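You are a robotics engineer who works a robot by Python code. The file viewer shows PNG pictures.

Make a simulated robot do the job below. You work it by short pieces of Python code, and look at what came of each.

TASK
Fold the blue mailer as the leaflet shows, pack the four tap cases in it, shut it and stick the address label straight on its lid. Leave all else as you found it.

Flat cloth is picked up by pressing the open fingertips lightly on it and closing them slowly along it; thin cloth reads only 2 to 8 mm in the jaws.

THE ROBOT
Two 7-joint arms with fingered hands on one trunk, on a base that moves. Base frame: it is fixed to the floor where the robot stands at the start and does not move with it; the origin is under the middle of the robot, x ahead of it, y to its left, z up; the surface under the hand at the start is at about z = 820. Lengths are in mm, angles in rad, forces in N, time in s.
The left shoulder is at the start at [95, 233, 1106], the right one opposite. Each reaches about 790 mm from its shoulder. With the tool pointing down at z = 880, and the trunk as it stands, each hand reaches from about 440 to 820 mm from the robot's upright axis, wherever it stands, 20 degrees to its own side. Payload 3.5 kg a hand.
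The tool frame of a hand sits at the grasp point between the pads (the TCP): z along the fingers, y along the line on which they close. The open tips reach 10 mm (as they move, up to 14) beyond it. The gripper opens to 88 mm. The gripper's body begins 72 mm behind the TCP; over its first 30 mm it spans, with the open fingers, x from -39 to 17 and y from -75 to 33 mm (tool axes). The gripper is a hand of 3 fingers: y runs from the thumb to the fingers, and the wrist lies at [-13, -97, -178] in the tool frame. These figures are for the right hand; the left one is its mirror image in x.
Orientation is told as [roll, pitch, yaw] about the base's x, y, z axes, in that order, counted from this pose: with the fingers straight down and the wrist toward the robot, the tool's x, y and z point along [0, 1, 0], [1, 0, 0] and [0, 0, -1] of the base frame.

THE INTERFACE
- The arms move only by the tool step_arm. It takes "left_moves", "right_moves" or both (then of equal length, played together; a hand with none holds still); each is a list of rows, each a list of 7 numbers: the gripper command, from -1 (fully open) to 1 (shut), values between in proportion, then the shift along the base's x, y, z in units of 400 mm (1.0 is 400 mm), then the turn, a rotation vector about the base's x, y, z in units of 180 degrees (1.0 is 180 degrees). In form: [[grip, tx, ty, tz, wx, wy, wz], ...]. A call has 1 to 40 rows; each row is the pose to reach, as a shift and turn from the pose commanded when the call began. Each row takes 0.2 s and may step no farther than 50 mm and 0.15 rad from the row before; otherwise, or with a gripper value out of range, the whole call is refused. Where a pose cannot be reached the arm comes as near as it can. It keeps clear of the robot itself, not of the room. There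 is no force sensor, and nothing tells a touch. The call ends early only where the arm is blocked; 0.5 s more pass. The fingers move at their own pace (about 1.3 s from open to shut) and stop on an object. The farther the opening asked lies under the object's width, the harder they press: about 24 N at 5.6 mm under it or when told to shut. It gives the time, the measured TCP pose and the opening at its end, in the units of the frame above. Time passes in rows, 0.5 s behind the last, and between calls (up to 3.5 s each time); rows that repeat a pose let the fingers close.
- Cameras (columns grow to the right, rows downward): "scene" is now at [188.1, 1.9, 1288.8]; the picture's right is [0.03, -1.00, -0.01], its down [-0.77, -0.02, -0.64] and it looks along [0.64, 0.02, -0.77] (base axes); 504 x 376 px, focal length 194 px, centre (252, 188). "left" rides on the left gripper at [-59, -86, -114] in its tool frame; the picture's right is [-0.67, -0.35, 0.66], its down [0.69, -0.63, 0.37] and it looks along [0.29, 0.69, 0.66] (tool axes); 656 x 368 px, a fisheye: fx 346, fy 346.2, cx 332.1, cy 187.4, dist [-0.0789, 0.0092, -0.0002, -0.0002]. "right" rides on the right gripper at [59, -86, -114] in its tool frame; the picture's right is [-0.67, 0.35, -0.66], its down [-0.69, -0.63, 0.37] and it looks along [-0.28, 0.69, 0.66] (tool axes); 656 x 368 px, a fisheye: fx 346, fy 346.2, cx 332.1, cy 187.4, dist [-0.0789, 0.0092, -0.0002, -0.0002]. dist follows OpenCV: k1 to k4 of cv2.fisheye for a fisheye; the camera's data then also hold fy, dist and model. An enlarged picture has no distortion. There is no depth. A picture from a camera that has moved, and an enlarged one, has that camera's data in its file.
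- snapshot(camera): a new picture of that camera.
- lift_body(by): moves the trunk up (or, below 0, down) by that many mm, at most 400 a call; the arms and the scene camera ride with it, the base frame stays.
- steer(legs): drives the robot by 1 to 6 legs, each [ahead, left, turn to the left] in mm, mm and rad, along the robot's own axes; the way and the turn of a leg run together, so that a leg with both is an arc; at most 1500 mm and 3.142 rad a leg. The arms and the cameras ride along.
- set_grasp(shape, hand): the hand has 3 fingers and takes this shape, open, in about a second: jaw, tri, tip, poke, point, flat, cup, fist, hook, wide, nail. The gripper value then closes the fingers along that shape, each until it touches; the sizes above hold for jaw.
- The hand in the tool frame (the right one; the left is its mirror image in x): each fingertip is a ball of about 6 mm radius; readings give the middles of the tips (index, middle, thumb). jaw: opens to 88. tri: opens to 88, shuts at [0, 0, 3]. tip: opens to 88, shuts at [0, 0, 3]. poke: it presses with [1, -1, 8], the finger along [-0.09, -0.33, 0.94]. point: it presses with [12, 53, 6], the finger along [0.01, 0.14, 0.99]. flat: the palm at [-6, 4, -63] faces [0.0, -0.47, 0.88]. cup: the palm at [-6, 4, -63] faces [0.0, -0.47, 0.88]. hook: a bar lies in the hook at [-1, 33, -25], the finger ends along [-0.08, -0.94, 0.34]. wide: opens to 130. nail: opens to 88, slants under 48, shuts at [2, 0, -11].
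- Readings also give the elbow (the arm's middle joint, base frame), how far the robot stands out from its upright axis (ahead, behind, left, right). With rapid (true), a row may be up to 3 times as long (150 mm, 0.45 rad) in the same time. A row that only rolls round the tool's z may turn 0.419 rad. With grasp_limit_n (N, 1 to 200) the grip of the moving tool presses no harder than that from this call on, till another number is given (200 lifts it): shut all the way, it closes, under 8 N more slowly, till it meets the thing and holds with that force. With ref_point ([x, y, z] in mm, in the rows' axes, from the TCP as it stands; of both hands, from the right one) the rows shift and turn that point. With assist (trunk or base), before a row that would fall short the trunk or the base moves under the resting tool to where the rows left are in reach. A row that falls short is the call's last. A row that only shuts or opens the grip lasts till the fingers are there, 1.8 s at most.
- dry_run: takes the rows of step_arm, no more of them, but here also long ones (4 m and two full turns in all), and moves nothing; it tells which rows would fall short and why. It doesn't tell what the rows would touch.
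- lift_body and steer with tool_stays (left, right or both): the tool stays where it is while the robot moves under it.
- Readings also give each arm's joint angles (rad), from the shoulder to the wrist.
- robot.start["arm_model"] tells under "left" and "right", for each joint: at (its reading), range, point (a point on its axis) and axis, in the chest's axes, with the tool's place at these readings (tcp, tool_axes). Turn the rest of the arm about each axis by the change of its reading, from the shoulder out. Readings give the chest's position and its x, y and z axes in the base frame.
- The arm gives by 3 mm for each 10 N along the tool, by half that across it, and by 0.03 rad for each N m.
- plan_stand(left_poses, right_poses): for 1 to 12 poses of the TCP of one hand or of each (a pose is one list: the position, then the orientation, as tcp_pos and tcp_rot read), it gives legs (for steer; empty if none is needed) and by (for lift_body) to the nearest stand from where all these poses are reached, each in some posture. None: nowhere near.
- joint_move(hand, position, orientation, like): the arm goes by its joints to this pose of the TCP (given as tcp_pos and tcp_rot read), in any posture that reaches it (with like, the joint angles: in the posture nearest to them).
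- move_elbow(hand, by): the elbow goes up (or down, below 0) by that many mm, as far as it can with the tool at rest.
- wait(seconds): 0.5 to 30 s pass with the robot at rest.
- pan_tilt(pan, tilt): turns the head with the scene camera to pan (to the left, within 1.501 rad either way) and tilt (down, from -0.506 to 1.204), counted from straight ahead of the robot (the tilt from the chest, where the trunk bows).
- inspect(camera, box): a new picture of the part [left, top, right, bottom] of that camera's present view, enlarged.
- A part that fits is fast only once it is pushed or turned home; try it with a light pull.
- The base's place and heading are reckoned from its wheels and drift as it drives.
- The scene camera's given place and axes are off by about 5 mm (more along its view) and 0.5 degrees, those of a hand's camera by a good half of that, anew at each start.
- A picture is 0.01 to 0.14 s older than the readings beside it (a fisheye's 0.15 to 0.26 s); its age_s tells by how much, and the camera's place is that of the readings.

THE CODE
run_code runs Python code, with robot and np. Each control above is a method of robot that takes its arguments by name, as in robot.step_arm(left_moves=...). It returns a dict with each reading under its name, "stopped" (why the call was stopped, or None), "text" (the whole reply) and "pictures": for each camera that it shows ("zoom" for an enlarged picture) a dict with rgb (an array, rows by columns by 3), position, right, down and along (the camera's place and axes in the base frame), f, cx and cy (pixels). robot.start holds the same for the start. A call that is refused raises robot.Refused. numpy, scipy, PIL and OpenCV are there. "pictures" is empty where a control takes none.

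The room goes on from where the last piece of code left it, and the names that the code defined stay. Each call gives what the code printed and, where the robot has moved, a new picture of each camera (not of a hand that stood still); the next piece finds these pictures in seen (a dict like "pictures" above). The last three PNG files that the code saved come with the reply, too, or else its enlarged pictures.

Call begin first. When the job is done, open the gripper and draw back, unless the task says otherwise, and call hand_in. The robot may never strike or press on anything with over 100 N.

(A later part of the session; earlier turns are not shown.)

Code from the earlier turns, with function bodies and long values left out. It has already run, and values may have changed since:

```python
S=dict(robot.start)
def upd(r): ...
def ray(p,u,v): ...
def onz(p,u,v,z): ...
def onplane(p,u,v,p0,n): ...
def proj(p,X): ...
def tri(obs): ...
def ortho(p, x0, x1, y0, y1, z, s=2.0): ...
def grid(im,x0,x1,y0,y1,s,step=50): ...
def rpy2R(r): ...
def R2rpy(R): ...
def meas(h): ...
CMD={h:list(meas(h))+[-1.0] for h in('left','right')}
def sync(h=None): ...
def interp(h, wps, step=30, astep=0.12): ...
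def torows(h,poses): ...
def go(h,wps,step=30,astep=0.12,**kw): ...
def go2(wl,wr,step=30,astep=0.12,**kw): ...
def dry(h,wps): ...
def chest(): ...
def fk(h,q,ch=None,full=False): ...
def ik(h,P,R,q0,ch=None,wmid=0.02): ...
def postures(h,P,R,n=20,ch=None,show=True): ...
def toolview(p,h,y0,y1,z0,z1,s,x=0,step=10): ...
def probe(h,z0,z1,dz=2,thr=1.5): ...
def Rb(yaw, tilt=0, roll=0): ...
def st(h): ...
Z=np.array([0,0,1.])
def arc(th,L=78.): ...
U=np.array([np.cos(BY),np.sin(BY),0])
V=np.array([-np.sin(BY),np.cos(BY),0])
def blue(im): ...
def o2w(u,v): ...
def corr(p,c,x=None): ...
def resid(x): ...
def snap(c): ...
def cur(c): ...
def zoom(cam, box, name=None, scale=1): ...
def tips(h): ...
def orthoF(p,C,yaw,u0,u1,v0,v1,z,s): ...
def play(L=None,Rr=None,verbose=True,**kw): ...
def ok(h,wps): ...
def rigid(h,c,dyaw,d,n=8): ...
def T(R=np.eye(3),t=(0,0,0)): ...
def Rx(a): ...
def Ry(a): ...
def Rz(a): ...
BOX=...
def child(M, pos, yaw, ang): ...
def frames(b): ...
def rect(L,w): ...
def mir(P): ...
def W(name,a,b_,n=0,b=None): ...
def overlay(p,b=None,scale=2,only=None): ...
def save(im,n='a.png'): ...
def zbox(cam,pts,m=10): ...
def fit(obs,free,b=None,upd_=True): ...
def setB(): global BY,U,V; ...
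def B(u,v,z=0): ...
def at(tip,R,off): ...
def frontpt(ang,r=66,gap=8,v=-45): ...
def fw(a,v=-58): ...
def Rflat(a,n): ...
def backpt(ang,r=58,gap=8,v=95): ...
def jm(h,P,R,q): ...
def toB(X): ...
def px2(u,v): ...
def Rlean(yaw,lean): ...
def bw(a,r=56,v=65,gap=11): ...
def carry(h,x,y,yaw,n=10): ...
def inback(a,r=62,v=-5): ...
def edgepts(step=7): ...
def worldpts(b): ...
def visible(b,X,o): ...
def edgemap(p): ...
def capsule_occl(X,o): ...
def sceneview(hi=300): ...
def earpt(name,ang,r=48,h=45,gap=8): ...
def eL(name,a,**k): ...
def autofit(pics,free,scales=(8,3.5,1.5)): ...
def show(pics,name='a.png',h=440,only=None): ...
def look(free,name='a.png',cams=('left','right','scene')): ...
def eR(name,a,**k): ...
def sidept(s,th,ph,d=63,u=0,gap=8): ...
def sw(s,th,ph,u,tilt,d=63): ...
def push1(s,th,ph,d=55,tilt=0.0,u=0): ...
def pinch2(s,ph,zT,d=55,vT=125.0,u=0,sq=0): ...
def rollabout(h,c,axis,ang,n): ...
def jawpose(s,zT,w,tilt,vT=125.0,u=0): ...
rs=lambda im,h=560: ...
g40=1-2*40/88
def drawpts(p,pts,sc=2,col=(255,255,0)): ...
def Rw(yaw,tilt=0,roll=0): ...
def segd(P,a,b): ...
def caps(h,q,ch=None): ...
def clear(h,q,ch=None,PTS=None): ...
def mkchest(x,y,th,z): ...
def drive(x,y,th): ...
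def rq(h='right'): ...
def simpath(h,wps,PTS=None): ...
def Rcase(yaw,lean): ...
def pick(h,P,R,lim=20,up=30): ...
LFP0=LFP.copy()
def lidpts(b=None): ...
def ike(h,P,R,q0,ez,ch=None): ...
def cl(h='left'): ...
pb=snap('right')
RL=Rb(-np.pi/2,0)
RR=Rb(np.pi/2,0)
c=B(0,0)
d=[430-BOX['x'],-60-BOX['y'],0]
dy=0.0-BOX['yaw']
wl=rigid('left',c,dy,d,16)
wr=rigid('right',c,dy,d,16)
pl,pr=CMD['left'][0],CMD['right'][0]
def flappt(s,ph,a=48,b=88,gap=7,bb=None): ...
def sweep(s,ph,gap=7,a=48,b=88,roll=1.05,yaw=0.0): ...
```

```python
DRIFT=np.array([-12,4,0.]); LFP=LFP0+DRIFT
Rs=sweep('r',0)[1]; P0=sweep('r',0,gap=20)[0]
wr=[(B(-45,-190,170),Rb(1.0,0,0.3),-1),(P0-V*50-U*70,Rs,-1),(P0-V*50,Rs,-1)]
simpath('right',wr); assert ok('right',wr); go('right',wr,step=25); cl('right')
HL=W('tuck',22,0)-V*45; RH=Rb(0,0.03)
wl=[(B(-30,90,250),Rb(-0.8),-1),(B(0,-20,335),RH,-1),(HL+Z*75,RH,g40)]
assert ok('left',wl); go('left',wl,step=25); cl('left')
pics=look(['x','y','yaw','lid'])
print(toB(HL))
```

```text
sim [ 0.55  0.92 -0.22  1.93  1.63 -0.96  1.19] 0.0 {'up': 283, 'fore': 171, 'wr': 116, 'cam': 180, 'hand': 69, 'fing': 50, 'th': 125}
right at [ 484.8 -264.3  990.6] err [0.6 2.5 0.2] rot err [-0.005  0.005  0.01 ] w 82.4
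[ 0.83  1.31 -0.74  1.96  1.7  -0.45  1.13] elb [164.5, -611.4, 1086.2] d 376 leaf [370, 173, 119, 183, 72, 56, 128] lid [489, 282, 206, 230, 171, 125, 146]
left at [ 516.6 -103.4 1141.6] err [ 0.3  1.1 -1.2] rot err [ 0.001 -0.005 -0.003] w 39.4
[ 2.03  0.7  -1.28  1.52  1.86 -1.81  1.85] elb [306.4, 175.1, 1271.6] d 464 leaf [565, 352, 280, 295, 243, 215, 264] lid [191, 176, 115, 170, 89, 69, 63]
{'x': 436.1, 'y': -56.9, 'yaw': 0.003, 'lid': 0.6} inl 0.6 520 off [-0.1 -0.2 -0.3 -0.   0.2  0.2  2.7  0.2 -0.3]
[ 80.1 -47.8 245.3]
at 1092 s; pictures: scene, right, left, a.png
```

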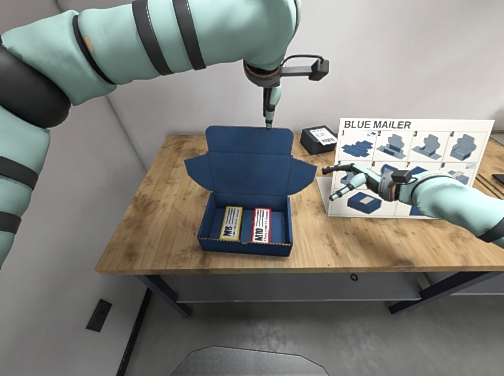

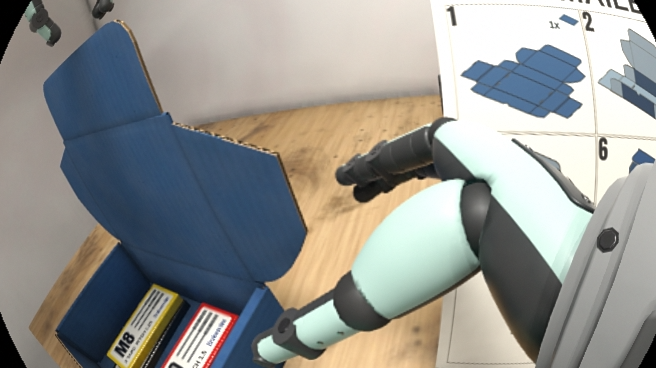

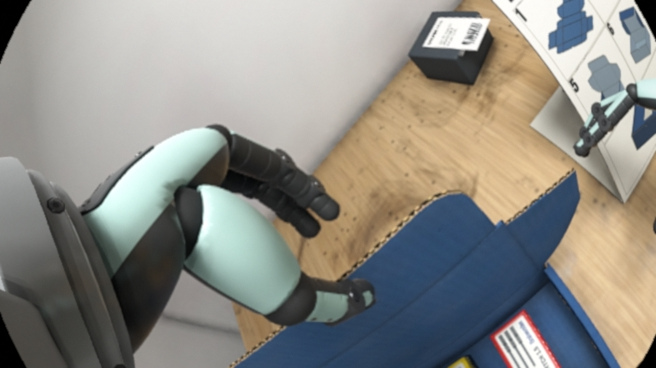

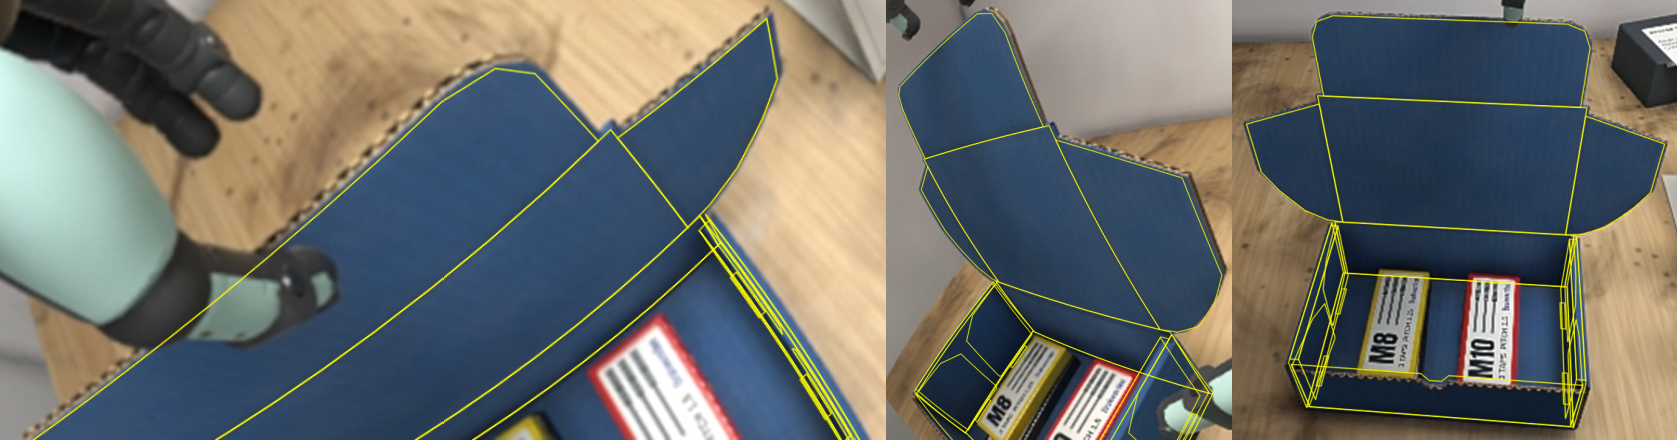

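```python
BOX.update(x=434.5,y=-58); setB()
HL=W('tuck',24,0)-V*45
go('left',[(HL+Z*40,RH,g40),(HL,RH,g40)],step=15)
go('left',[(None,None,1.0)],grasp_limit_n=200); print(S['left_width'],S['left_fingertips'])
P0=sweep('r',0,gap=20)[0]
go('right',[(P0,Rs,-1),sweep('r',0,gap=10)],step=15)
go('right',[sweep('r',p) for p in range(0,49,8)],step=8)
BOX.update(dr=48)
pics=look(['x','y','yaw','lid','dr'])
```

```text
left at [ 517.4 -101.4 1067.3] err [ 0.4  1.4 -2.6] rot err [ 0.001 -0.005 -0.001] w 39.4
left at [ 517.4 -101.2 1067.5] err [ 0.4  1.6 -2.4] rot err [ 0.001 -0.005 -0.001] w 0.1
0.1 [[-5.2, 2.0, 2.4], [6.0, 2.4, 2.9], [-1.5, -8.0, 1.0]]
right at [ 475.1 -214.2  991.7] err [-0.2  0.8  0.8] rot err [-0.005  0.003  0.007] w 82.3
right at [ 433.2 -204.   993.5] err [-1.1  0.4  1.6] rot err [-0.004  0.003  0.007] w 87.7
{'x': 426.8, 'y': -40.3, 'yaw': -0.182, 'lid': -4.7, 'dr': 13.9} inl 0.48 424 off [ 0.9 -0.1  0.3 -1.4  0.   0.9  7.1  1.9 -0.3]
at 1100 s; pictures: scene, right, left, a.png
```

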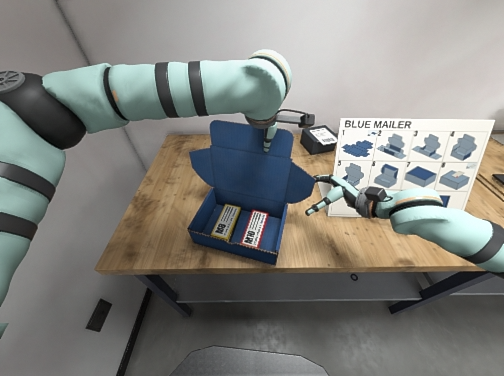

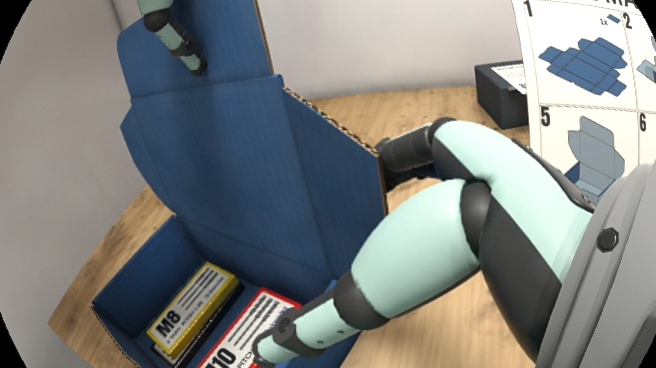

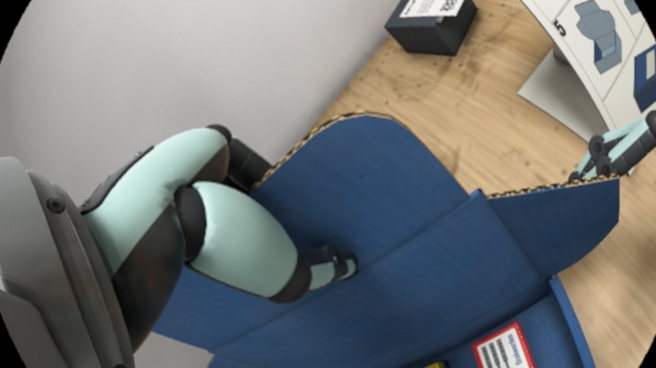

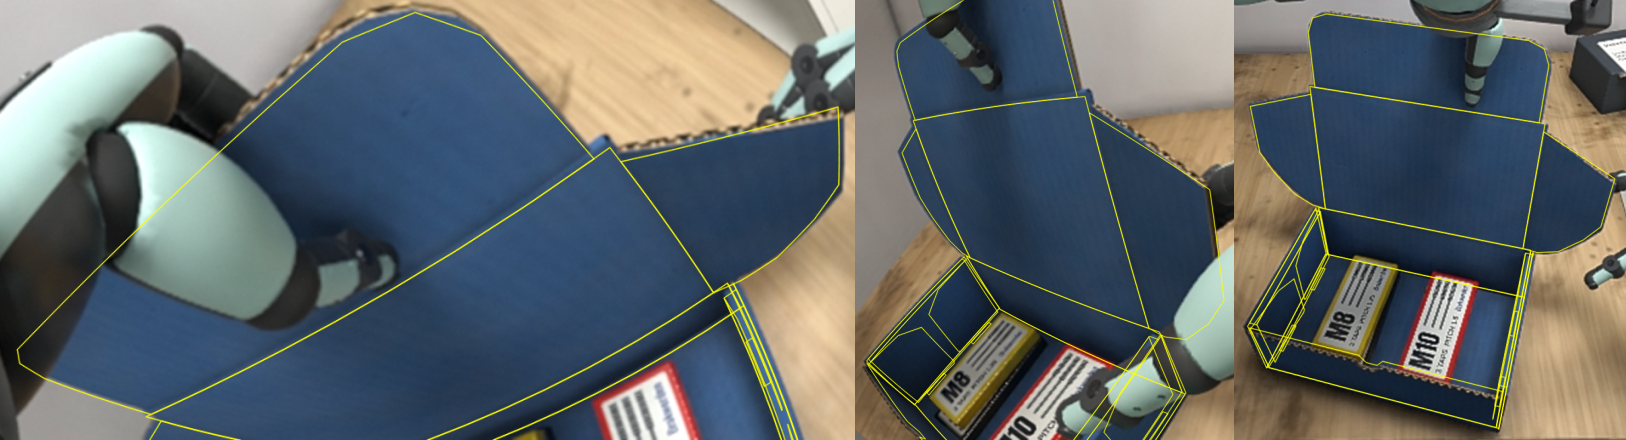

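```python
pts=[B(55,-100,65),B(95,-150,110),B(55,-150,110),B(95,-100,65)]
za=zbox('left',pts,3); zb=zbox('scene',pts,3); zc=zbox('right',pts,3)
save(np.hstack([rs(za['rgb']),rs(zb['rgb']),rs(zc['rgb'])]))
print(st('left'));print(st('right'))
```

```text
left cmd [ 517.  -102.8 1069.9] err [ 1.   1.6 -1.3] rot [ 0.001 -0.005 -0.003] tips [[-5.3, 1.0, 3.1], [9.0, 3.9, 3.4], [0.2, -6.7, 1.5]]
right cmd [ 434.3 -204.4  991.9] err [-1.1  0.4  1.6] rot [-0.004  0.003  0.007] tips [[5.0, 48.8, 1.8], [-8.6, 49.9, 3.2], [0.1, -50.0, 1.3]]
at 1100 s; pictures: a.png
```

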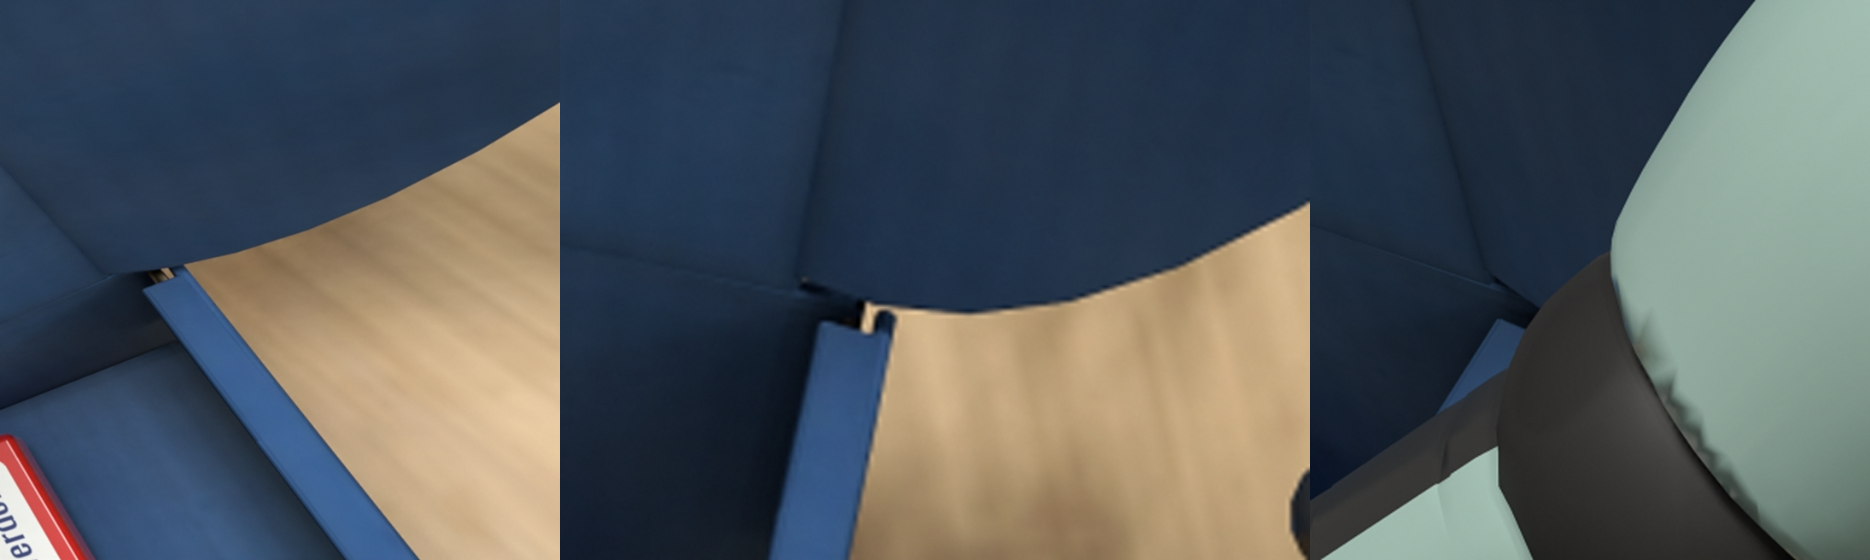

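```python
ka=za['rgb'].shape[0]/560; kb=zb['rgb'].shape[0]/560
zb2=dict(zb); zb2['position']=zb['position']-np.array([6,2,-1])
for n,a,b in(('flap root',(105,275),(243,278)),('wall inner',(143,290),(260,322)),('wall outer',(185,266),(326,313))):
    X,r=tri([(za,a[0]*ka,a[1]*ka),(zb2,b[0]*kb,b[1]*kb)]); print(n,np.round(toB(X),1),r)
# flap outline in its own plane
F=frames(BOX)['dr']; Fi=np.linalg.inv(F)
for p,k,L in((za,ka,[(105,275),(185,265),(240,252),(310,230),(390,196),(480,151),(555,106)]),(zb2,kb,[(243,278),(305,302),(410,313),(510,301),(620,267),(745,204)])):
    print([tuple(np.round((Fi@np.r_[onplane(p,u*k,v*k,F[:3,3],F[:3,2]),1])[:2],1)) for u,v in L])
```

```text
flap root [  82.1 -109.    72.2] [1.2 1.2]
wall inner [  77.4 -112.5   70.1] [0.7 0.7]
wall outer [  77.8 -120.8   73.8] [0. 0.]
[(np.float64(0.8), np.float64(9.5)), (np.float64(13.7), np.float64(7.2)), (np.float64(22.6), np.float64(9.2)), (np.float64(33.6), np.float64(14.5)), (np.float64(45.3), np.float64(24.3)), (np.float64(56.9), np.float64(36.7)), (np.float64(65.3), np.float64(48.5))]
[(np.float64(2.8), np.float64(-0.0)), (np.float64(10.9), np.float64(-0.1)), (np.float64(23.7), np.float64(4.4)), (np.float64(34.9), np.float64(12.1)), (np.float64(46.3), np.float64(23.3)), (np.float64(58.0), np.float64(38.8))]
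at 1100 s; pictures: none, as the robot has not moved
```

```python
go('right',[sweep('r',p) for p in range(40,-1,-8)]+[sweep('r',0,gap=15)],step=8)
go('left',[(None,None,g40)])
go('left',[(HL+Z*80,RH,g40)],step=20)
BOX.update(dr=3,lid=0)
pics=look(['x','y','yaw','lid','dr'])
def fpinch(s,ph,phh=None,w=0,a=47,b=90,roll=0.95,bb=None):
    sg=1 if s=='r' else -1; phh=ph if phh is None else phh
    R=Rb(-sg*np.radians(phh),0,sg*roll)
    if w<=0: return (flappt(s,ph,a,b,0,bb)-R@np.array([0,0,3.]),R,1.0)
    return (at(flappt(s,ph,a,b,7,bb),R,[-2*sg,w/2+6,3])[0],R,1-2*w/88)
```

```text
right at [ 449.1 -202.9  989.5] err [-1.8  1.6  0.7] rot err [-0.001  0.002  0.008] w 86.9
left at [ 517.4 -100.8 1068.1] err [ 0.4  2.  -1.8] rot err [ 0.001 -0.005 -0.001] w 39.5
left at [ 516.8 -100.8 1150.1] err [-0.2  2.   0.2] rot err [ 0.001 -0.005 -0.001] w 39.8
{'x': 436.1, 'y': -31.5, 'yaw': -0.271, 'lid': -1.3, 'dr': 4.7} inl 0.57 506 off [ 0.5  0.1 -0.2 -0.6 -0.1  1.5  2.   1.  -0.2]
at 1105 s; pictures: scene, right, left, a.png
```

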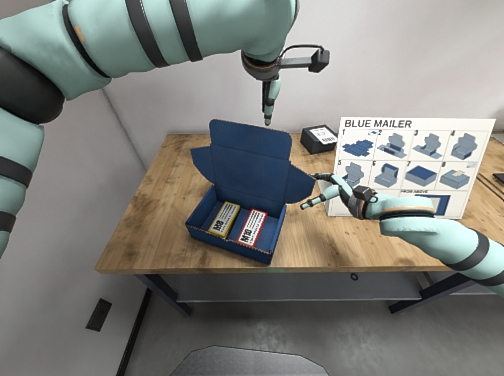

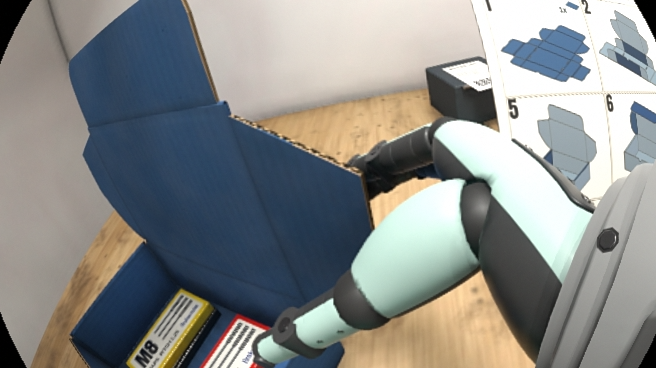

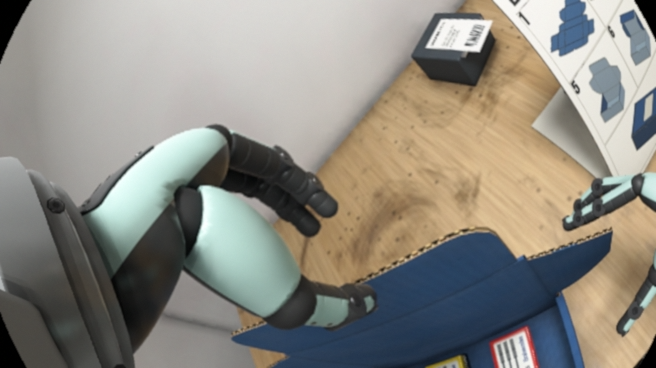

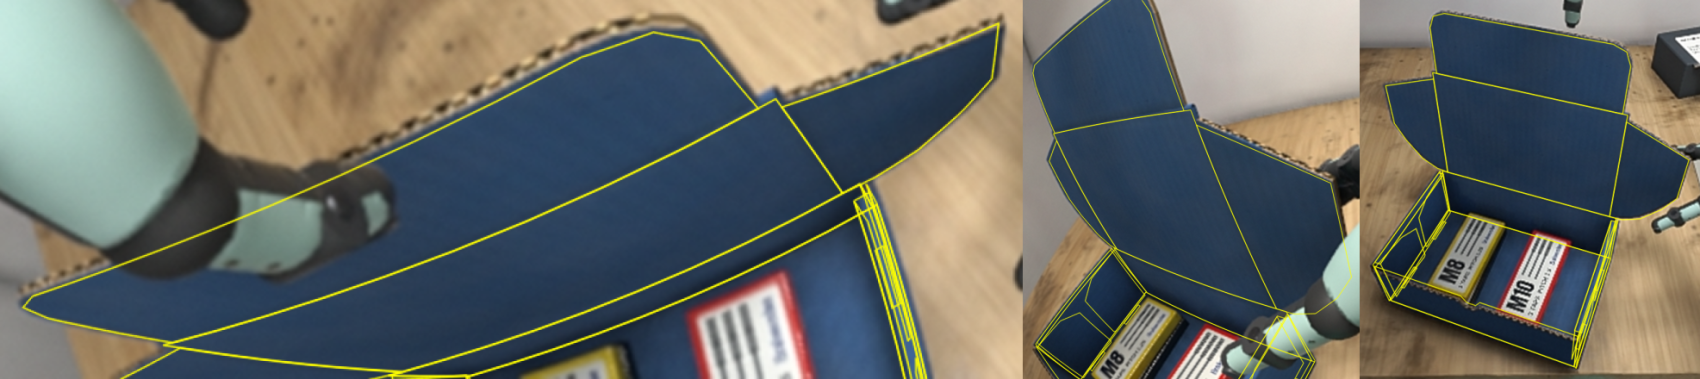

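```python
p,R,g=CMD['right']
RL=Rb(-np.pi/2,0);RR=Rb(np.pi/2,0)
wr=[(p-V*45,R,-1),(p-V*45-U*80,R,-1),(B(-45,-170,160),Rb(1.1,0,0.3),-1),(B(-5,-114.5,120),RR,g40)]
wl=[(B(0,-10,335),RH,-1),(B(-30,90,250),Rb(-0.8),-1),(B(-15,114.5,150),RL,g40),(B(-5,114.5,120),RL,g40)]
assert ok('right',wr) and ok('left',wl)
go('right',wr,step=25); go('left',wl,step=28)
pics=look(['x','y','yaw'])
RL=Rb(-np.pi/2,0);RR=Rb(np.pi/2,0)
go2([(B(-5,114.5,55),RL,g40)],[(B(-5,-114.5,55),RR,g40)],step=20)
go2([(None,None,1.0)],[(None,None,1.0)],grasp_limit_n=15)
def carry2(x,y,yaw,n=14):
    c=B(0,0); d=[x-BOX['x'],y-BOX['y'],0]; dy=yaw-BOX['yaw']
    wl=rigid('left',c,dy,d,n); wr=rigid('right',c,dy,d,n)
    assert ok('left',wl[-1:]) and ok('right',wr[-1:])
    go2(wl,wr); BOX.update(x=x,y=y,yaw=yaw); setB()
carry2(445,-60,0.0)
go2([(None,None,g40)],[(None,None,g40)])
pl,pr=CMD['left'][0],CMD['right'][0]
go2([(pl+Z*70,None,None),(pl+Z*85-U*40+V*30,None,-1)],[(pr+Z*70,None,None),(pr+Z*85-U*40-V*30,None,-1)],step=20)
pics=look(['x','y','yaw','lid','dr'])
```

```text
right hand would fall short: row 2 (row 2: joint 4 at its end (1 is at the shoulder); short by 9.0 mm and 0.0 rad; another posture of the arm reaches the last pose; with assist the robot looks for a place from which the rows are in reach)
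right fingertips at the last pose, as now bent (base frame): [[408.0, -91.0, 940.0], [422.0, -93.0, 940.0], [387.0, -187.0, 942.0]]
Traceback (most recent call last):
  File "code199", line 5, in <module>
    assert ok('right',wr) and ok('left',wl)
           ^^^^^^^^^^^^^^^^^^^^^^^^^^^^^^^^
AssertionError
at 1105 s; pictures: scene
```

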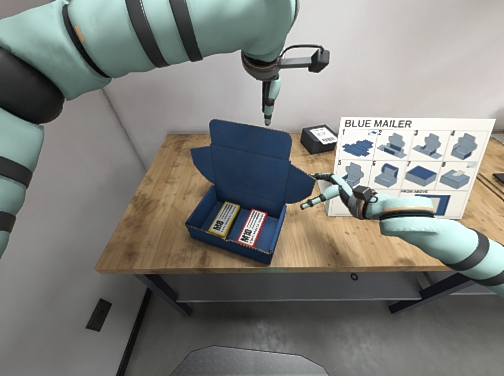

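```python
go('right',[(p-V*50,R,-1)],step=25)
drive(-100,-100,0.0)
pics=look(['x','y','yaw'])
RL=Rb(-np.pi/2,0);RR=Rb(np.pi/2,0)
wr=[(B(-25,-180,165),Rb(1.1,0,0.3),-1),(B(-5,-114.5,125),RR,g40)]
wl=[(B(-10,-10,335),RH,-1),(B(-30,90,250),Rb(-0.8),-1),(B(-15,114.5,150),RL,g40),(B(-5,114.5,125),RL,g40)]
assert ok('right',wr) and ok('left',wl)
go('right',wr,step=25); go('left',wl,step=28); print(S['left_elbow'])
pics=look(['x','y','yaw'])
```

```text
right at [ 438.  -253.3  989.3] err [ 0.5 -0.6  0.5] rot err [-0.001  0.     0.006] w 86.9
base [-96.1, -98.1, -0.003] None
{'x': 438.2, 'y': -32.1, 'yaw': -0.269} inl 0.56 539 off [ 0.  -0.4 -0.2 -0.1  0.3 -0.2  1.8  1.  -1.8]
right at [ 403.2 -139.7  947.4] err [ 0.3  1.5 -0.1] rot err [ 0.002 -0.006 -0.001] w 39.2
left at [464.5  80.8 947.2] err [ 0.7  1.2 -0.3] rot err [ 0.001  0.002 -0.003] w 39.8
[238.2, 282.3, 1088.6]
{'x': 432.2, 'y': -32.7, 'yaw': -0.27} inl 0.5 510 off [ 0.5  0.3 -1.8 -0.8 -0.4 -0.4  4.8  1.6 -0.2]
at 1117 s; pictures: scene, right, left, a.png
```

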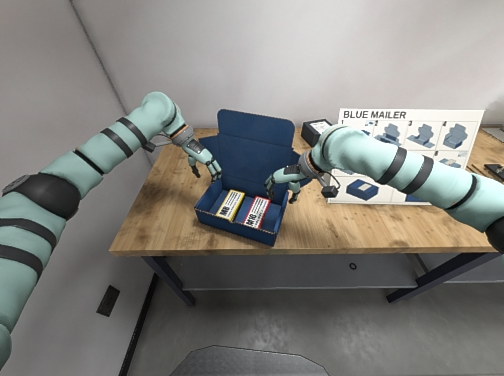

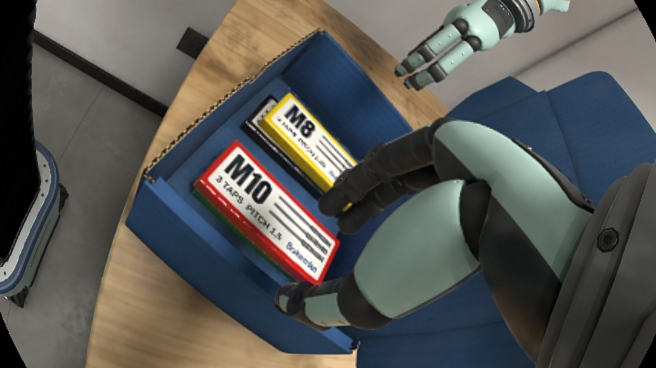

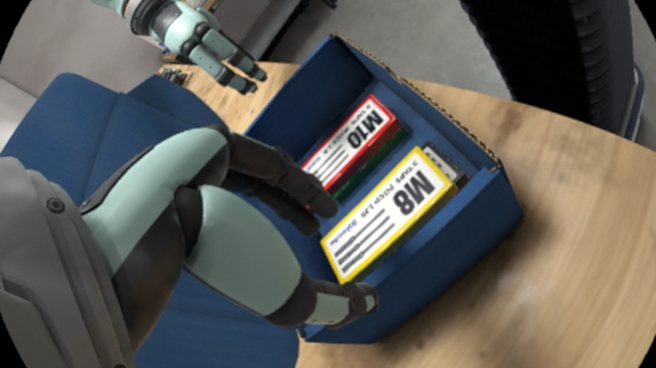

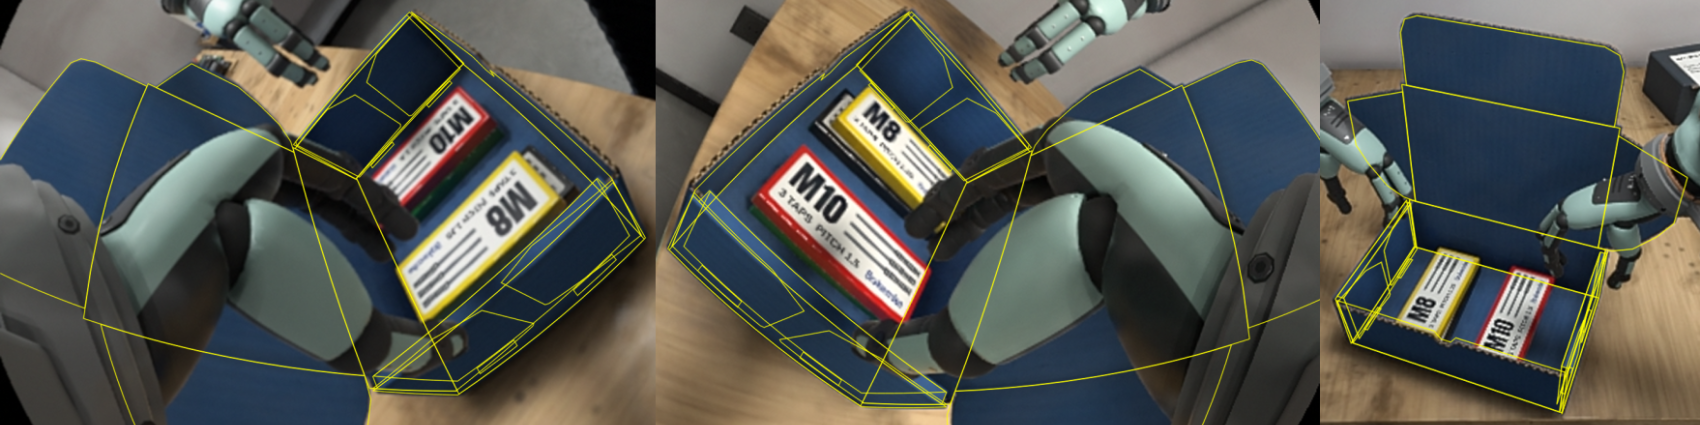

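```python
RL=Rb(-np.pi/2,0);RR=Rb(np.pi/2,0)
go2([(B(-5,114.5,55),RL,g40)],[(B(-5,-114.5,55),RR,g40)],step=20)
go2([(None,None,1.0)],[(None,None,1.0)],grasp_limit_n=15)
def carry2(x,y,yaw,n=14):
    c=B(0,0); d=[x-BOX['x'],y-BOX['y'],0]; dy=yaw-BOX['yaw']
    wl=rigid('left',c,dy,d,n); wr=rigid('right',c,dy,d,n)
    assert ok('left',wl[-1:]) and ok('right',wr[-1:])
    go2(wl,wr); BOX.update(x=x,y=y,yaw=yaw); setB()
carry2(435,-60,0.0)
go2([(None,None,g40)],[(None,None,g40)])
pl,pr=CMD['left'][0],CMD['right'][0]
go2([(pl+Z*70,None,None),(pl+Z*85-U*30+V*30,None,-1)],[(pr+Z*70,None,None),(pr+Z*85-U*30-V*30,None,-1)],step=20)
pics=look(['x','y','yaw','lid','dr'])
for s,h in(('r','right'),('l','left')):
    q=rq(h)
    for ph,phh,w in((0,0,0),(30,30,0),(65,62,0),(110,55,36)):
        P,R,g=fpinch(s,ph,phh,w); q,ep,er=ik(h,P,R,q,wmid=0.005); pts=fk(h,q,None,True)[2]
        print(h,ph,np.round(toB(P)),np.round(q,2),round(ep),np.round(pts[3]),'wr',np.round(toB(pts[5])),'cam',np.round(toB(P+R@[59 if s=='r' else -59,-86,-114])),min(clear(h,q).values()))
```

```text
left at [458.1  79.4 875.9] err [ 0.2  0.4 -1.6] rot err [ 0.001  0.002 -0.002] w 39.8
right at [ 397.7 -140.7  876.1] err [ 0.9  1.  -1.4] rot err [-0.    -0.005  0.001] w 39.2
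left at [458.3  79.8 875.7] err [ 0.4  0.8 -1.8] rot err [ 0.002  0.002 -0.004] w 3.0
right at [ 397.7 -140.7  875.8] err [ 0.9  1.  -1.7] rot err [ 0.002 -0.006 -0.002] w 3.2
left at [431.1  54.8 875.8] err [ 1.1  0.3 -1.7] rot err [ 0.005  0.005 -0.004] w 2.0
right at [ 430.1 -173.1  876.1] err [ 0.1  1.4 -1.4] rot err [0.006 0.003 0.001] w 2.1
left at [431.3  55.6 877.1] err [ 1.3  1.1 -0.4] rot err [ 0.005  0.005 -0.004] w 37.5
right at [ 430.4 -173.5  876.5] err [ 0.4  1.  -1. ] rot err [0.006 0.003 0.   ] w 39.0
left at [399.1  85.7 961.2] err [-0.9  1.2 -1.3] rot err [ 0.004  0.001 -0.003] w 82.7
right at [ 400.9 -204.8  962. ] err [ 0.9 -0.3 -0.5] rot err [0.006 0.003 0.   ] w 86.5
{'x': 435.6, 'y': -60.9, 'yaw': -0.007, 'lid': -3.3, 'dr': 1.9} inl 0.5 403 off [ 0.3  0.3 -0.4 -0.2 -0.5  0.3 -1.9  3.4 -1.9]
right 0 [  86. -157.  169.] [ 1.05  0.99 -0.75  1.59  1.65 -0.72  1.15] 0 [ 187. -532. 1056.] wr [ -10. -309.  262.] cam [   0. -215.  283.] 50
right 30 [  62. -150.  171.] [ 0.84  0.79 -0.53  1.99  0.81 -1.33  2.26] 0 [ 170. -505.  983.] wr [ -98. -234.  264.] cam [ -42. -158.  285.] 70
right 65 [  42. -128.  173.] [ 0.75  0.13 -0.4   2.    0.27 -2.08  2.55] 0 [ 156. -333.  894.] wr [-138. -114.  266.] cam [-50. -80. 287.] 96
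right 110 [ 25. -79. 175.] [ 0.7  -0.05 -0.38  2.01  0.14 -1.96  2.33] 0 [ 134. -283.  884.] wr [-155.  -87.  268.] cam [-72. -42. 289.] 142
left 0 [ 86. 157. 169.] [ 0.94  1.04 -0.59  1.5   1.91 -0.84  0.88] 0 [ 165.  360. 1048.] wr [-10. 309. 262.] cam [  0. 215. 283.] 385
left 30 [ 62. 150. 171.] [ 0.84  1.1  -0.62  1.98  0.88 -1.03  2.23] 0 [ 141.  377. 1042.] wr [-98. 234. 264.] cam [-42. 158. 285.] 375
left 65 [ 42. 128. 173.] [ 0.75  0.48 -0.42  2.1   0.57 -2.07  2.71] 0 [162. 243. 920.] wr [-138.  114.  266.] cam [-50.  80. 287.] 336
left 110 [ 25.  79. 175.] [ 0.65  0.13 -0.29  2.12  0.33 -1.96  2.29] 0 [133. 151. 878.] wr [-155.   87.  268.] cam [-72.  42. 289.] 302
at 1128 s; pictures: scene, right, left, a.png
```

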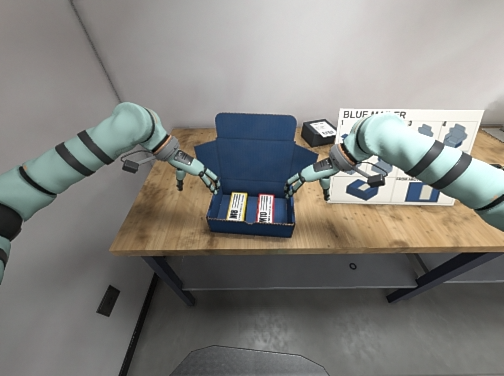

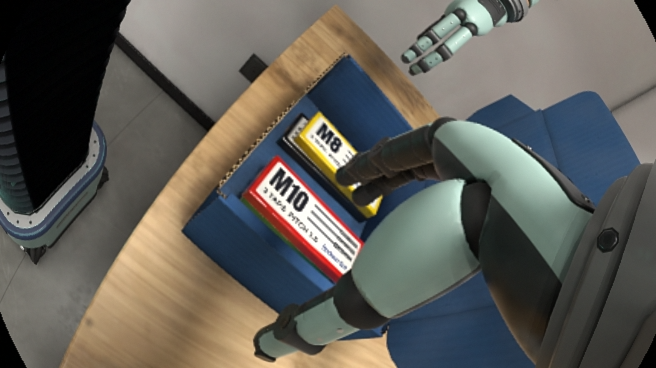

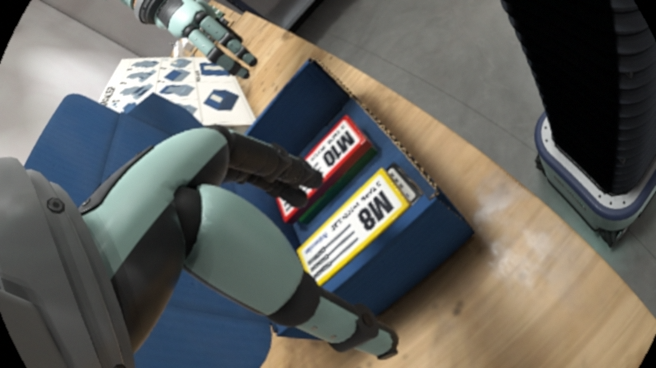

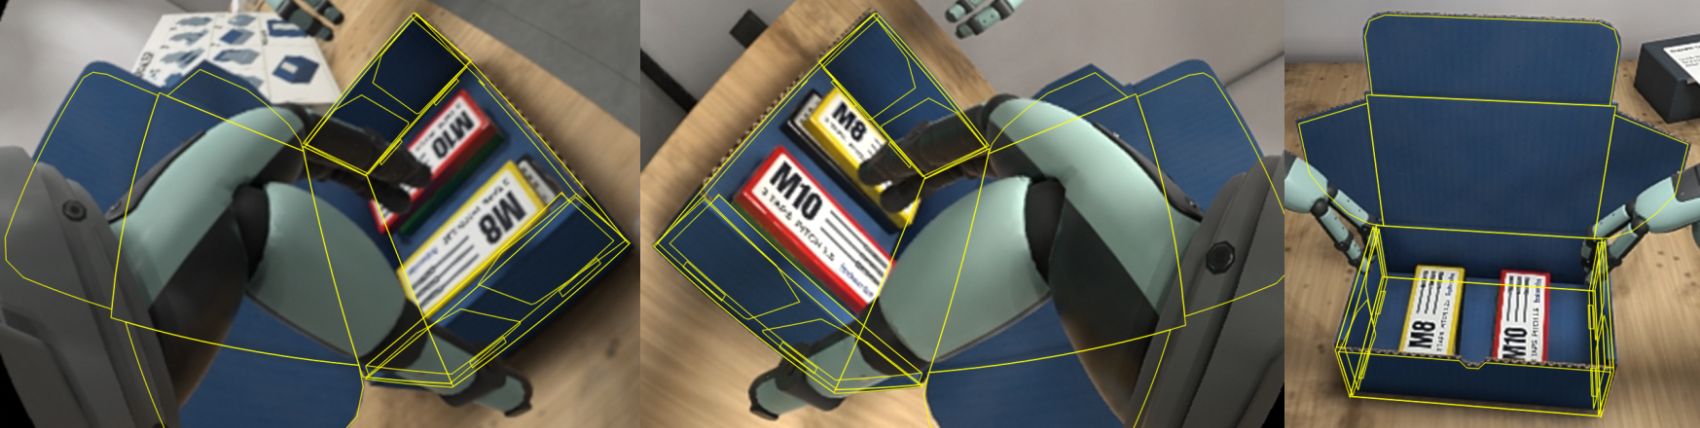

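```python
BOX.update(lid=0.5,dr=0,x=434); setB()
def back(w,d,g=None): return (w[0]-w[1][:,2]*d,w[1],w[2] if g is None else g)
wr=[(B(-20,-200,180),Rb(0.9,0,0.4),g40),back(fpinch('r',0),55,g40)]
wl=[(B(-20,200,180),Rb(-0.9,0,-0.4),g40),back(fpinch('l',0),55,g40)]
wr.insert(1,(wr[1][0]-U*45,wr[1][1],g40)); wl.insert(1,(wl[1][0]-U*45,wl[1][1],g40))
simpath('right',wr); assert ok('right',wr) and ok('left',wl)
go2(wl,wr,step=25); cl('right'); print(S['left_elbow'])
pics=look(['x','y','yaw','lid','dr','dl'])
```

```text
sim [ 0.85  0.77 -0.19  1.6   1.65 -1.25  1.15] 0.0 {'up': 311, 'fore': 173, 'wr': 115, 'cam': 178, 'hand': 65, 'fing': 47, 'th': 120}
left at [ 517.7  140.4 1022.4] err [ 1.7  0.2 -1.3] rot err [ 0.     0.004 -0.   ] w 39.3
right at [ 513.8 -260.9 1023.5] err [ 0.7  2.3 -0.2] rot err [-0.006  0.006  0.003] w 40.2
[ 1.25  1.24 -1.06  1.64  1.99 -0.55  0.96] elb [167.4, -565.2, 1132.7] d 444 leaf [388, 176, 118, 181, 68, 50, 123] lid [503, 274, 201, 223, 172, 130, 132]
[146.9, 382.6, 1110.9]
{'x': 439.8, 'y': -61.2, 'yaw': -0.007, 'lid': 0.1, 'dr': 4.2, 'dl': -0.7} inl 0.56 587 off [-0.4 -0.3  0.3  0.3  0.   1.4  0.9  3.7 -0. ]
at 1132 s; pictures: scene, right, left, a.png
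```

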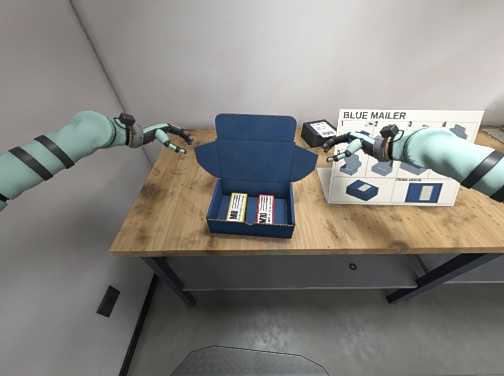

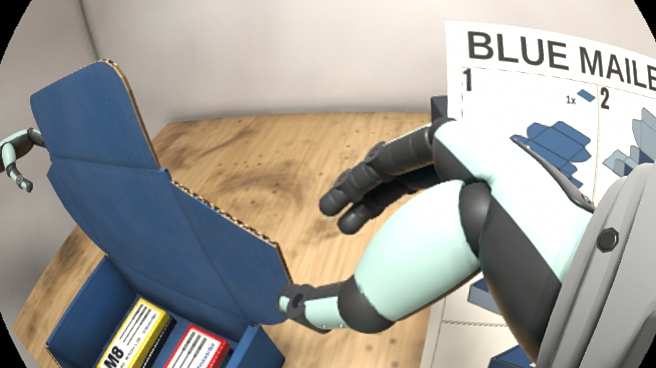

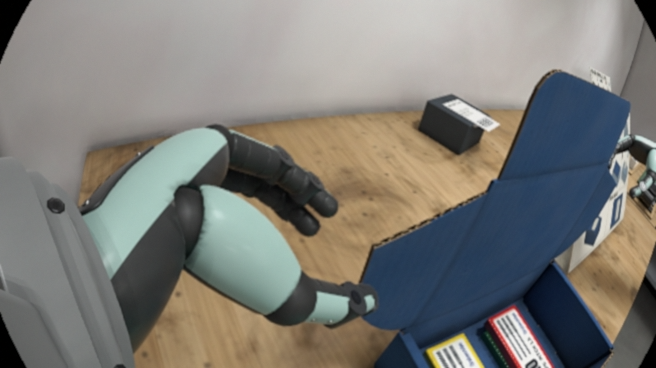

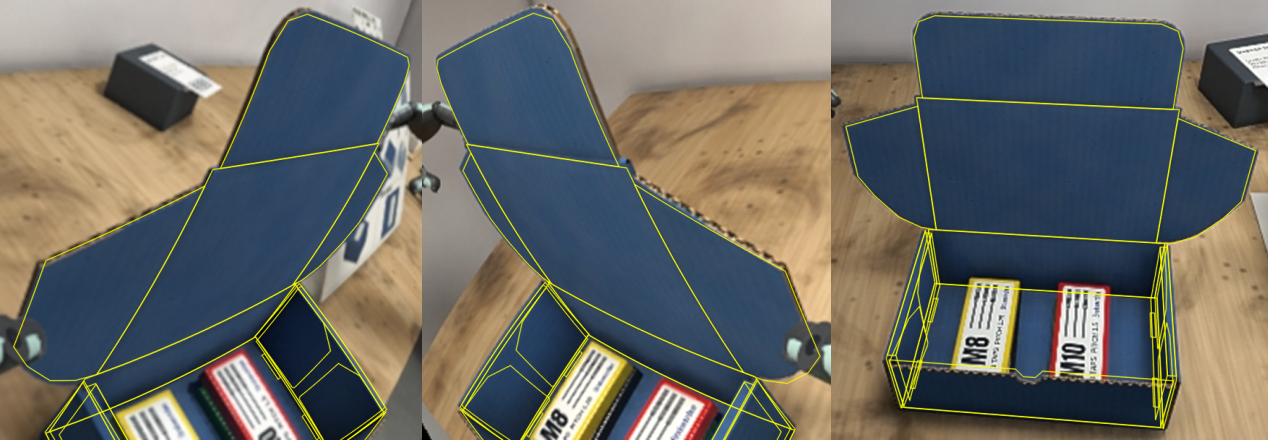

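```python
BOX.update(dr=1,dl=0,x=438.5); setB()
go2([back(fpinch('l',0),0,g40)],[back(fpinch('r',0),0,g40)],step=14)
go2([(None,None,1.0)],[(None,None,1.0)],grasp_limit_n=200)
B0=dict(BOX)
phs=[4,8,12,16,20,25,30]
wl=[fpinch('l',p,bb=B0) for p in phs]; wr=[fpinch('r',p,bb=B0) for p in phs]
assert ok('right',wr) and ok('left',wl)
go2(wl,wr,step=8,astep=0.06)
BOX.update(dr=30,dl=30)
pics=look(['x','y','yaw','lid','dr','dl'])
```

```text
left at [521.9  94.8 991.3] err [ 1.1 -0.3 -0.3] rot err [0.002 0.002 0.002] w 39.3
right at [ 518.1 -218.4  990.2] err [-0.5  0.4 -1.4] rot err [-0.006  0.005  0.002] w 40.2
left at [523.7  94.5 990.6] err [ 2.9 -0.6 -1. ] rot err [0.002 0.004 0.002] w 0.3
right at [ 519.4 -219.3  989.4] err [ 0.8 -0.5 -2.2] rot err [-0.006  0.006  0.002] w 0.0
left at [496.9  90.3 992.6] err [0.8 1.6 0.2] rot err [ 0.005 -0.002  0.003] w 0.3
right at [ 495.7 -214.9  990.5] err [ 1.8 -2.9 -1.9] rot err [-0.     0.001 -0.004] w 0.0
{'x': 440.8, 'y': -57.0, 'yaw': -0.014, 'lid': 2.9, 'dr': 19.8, 'dl': 19.5} inl 0.6 355 off [-0.2  0.3  0.2  0.2 -0.4  0.7  0.4  1.  -0.7]
at 1139 s; pictures: scene, right, left, a.png
```

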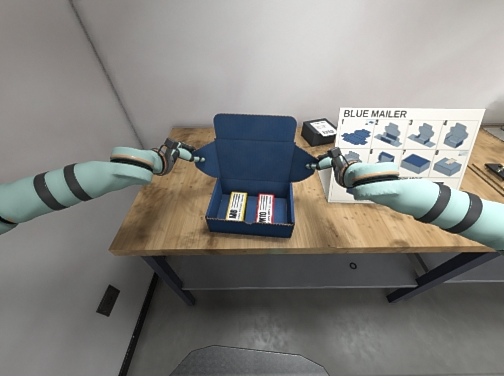

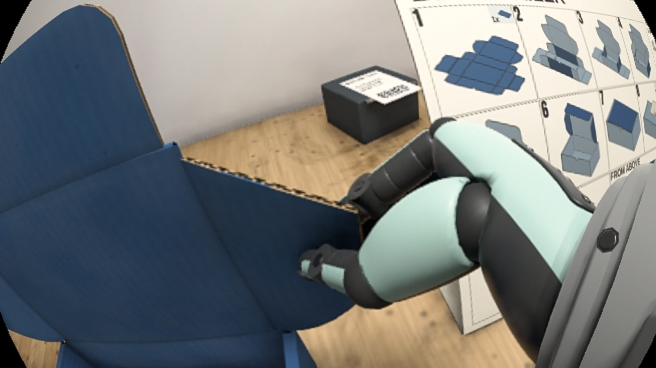

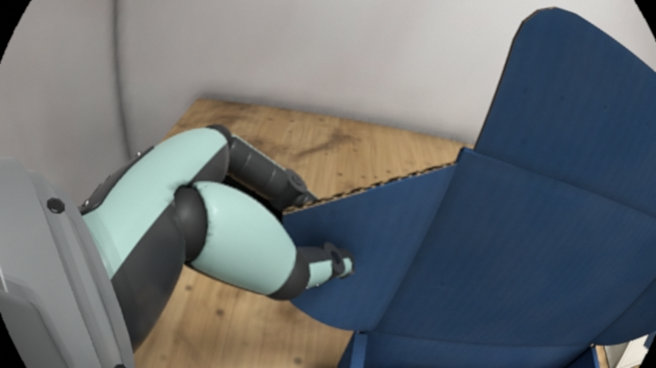

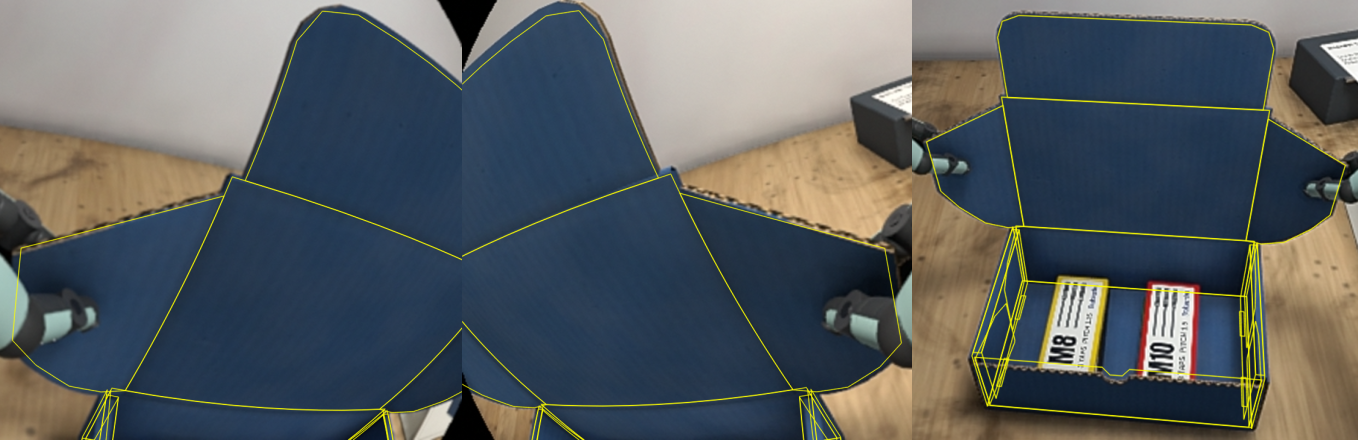

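```python
def Bl(l): 
    q=dict(B0); q['lid']=l; return q
phs=[35,40,45,50]
wl=[fpinch('l',p,p-4,bb=Bl(-0.5)) for p in phs]; wr=[fpinch('r',p,p-4,bb=Bl(-0.5)) for p in phs]
assert ok('right',wr) and ok('left',wl)
go2(wl,wr,step=8,astep=0.06)
BOX.update(dr=44,dl=44)
pics=look(['x','y','yaw','lid','dr','dl'],name='b.png')
if BOX['dr']>34 and BOX['dl']>34 and BOX['lid']<6:
    phs=[55,60,65,70]
    wl=[fpinch('l',p,min(p-5,62),bb=Bl(-0.5)) for p in phs]; wr=[fpinch('r',p,min(p-5,62),bb=Bl(-0.5)) for p in phs]
    assert ok('right',wr) and ok('left',wl)
    go2(wl,wr,step=8,astep=0.06)
    BOX.update(dr=65,dl=65)
    pics=look(['x','y','yaw','lid','dr','dl'])
```

```text
left at [486.2  80.5 993.8] err [2.3 2.6 0.6] rot err [-0.001 -0.004  0.004] w 0.3
right at [ 483.5 -202.5  993.1] err [ 1.6 -1.6 -0.1] rot err [ 0.001  0.002 -0.004] w 0.0
{'x': 440.8, 'y': -57.5, 'yaw': -0.014, 'lid': -1.5, 'dr': 48.6, 'dl': 50.3} inl 0.58 311 off [-0.2  0.6  0.3  0.3 -0.7  0.7 -0.2  1.7 -1.4]
left at [478.3  66.3 994.4] err [3.  3.1 0.9] rot err [-0.002 -0.007  0.005] w 0.3
right at [ 472.8 -189.   992.3] err [-0.6 -2.8 -1.2] rot err [-0.     0.002 -0.01 ] w 0.0
{'x': 431.8, 'y': -57.2, 'yaw': -0.017, 'lid': -4.5, 'dr': 67.1, 'dl': 72.7} inl 0.45 278 off [ 0.1  0.7  0.6 -0.1 -0.9  0.7 -0.2  2.5 -0.8]
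at 1143 s; pictures: scene, right, left, b.png, a.png
```

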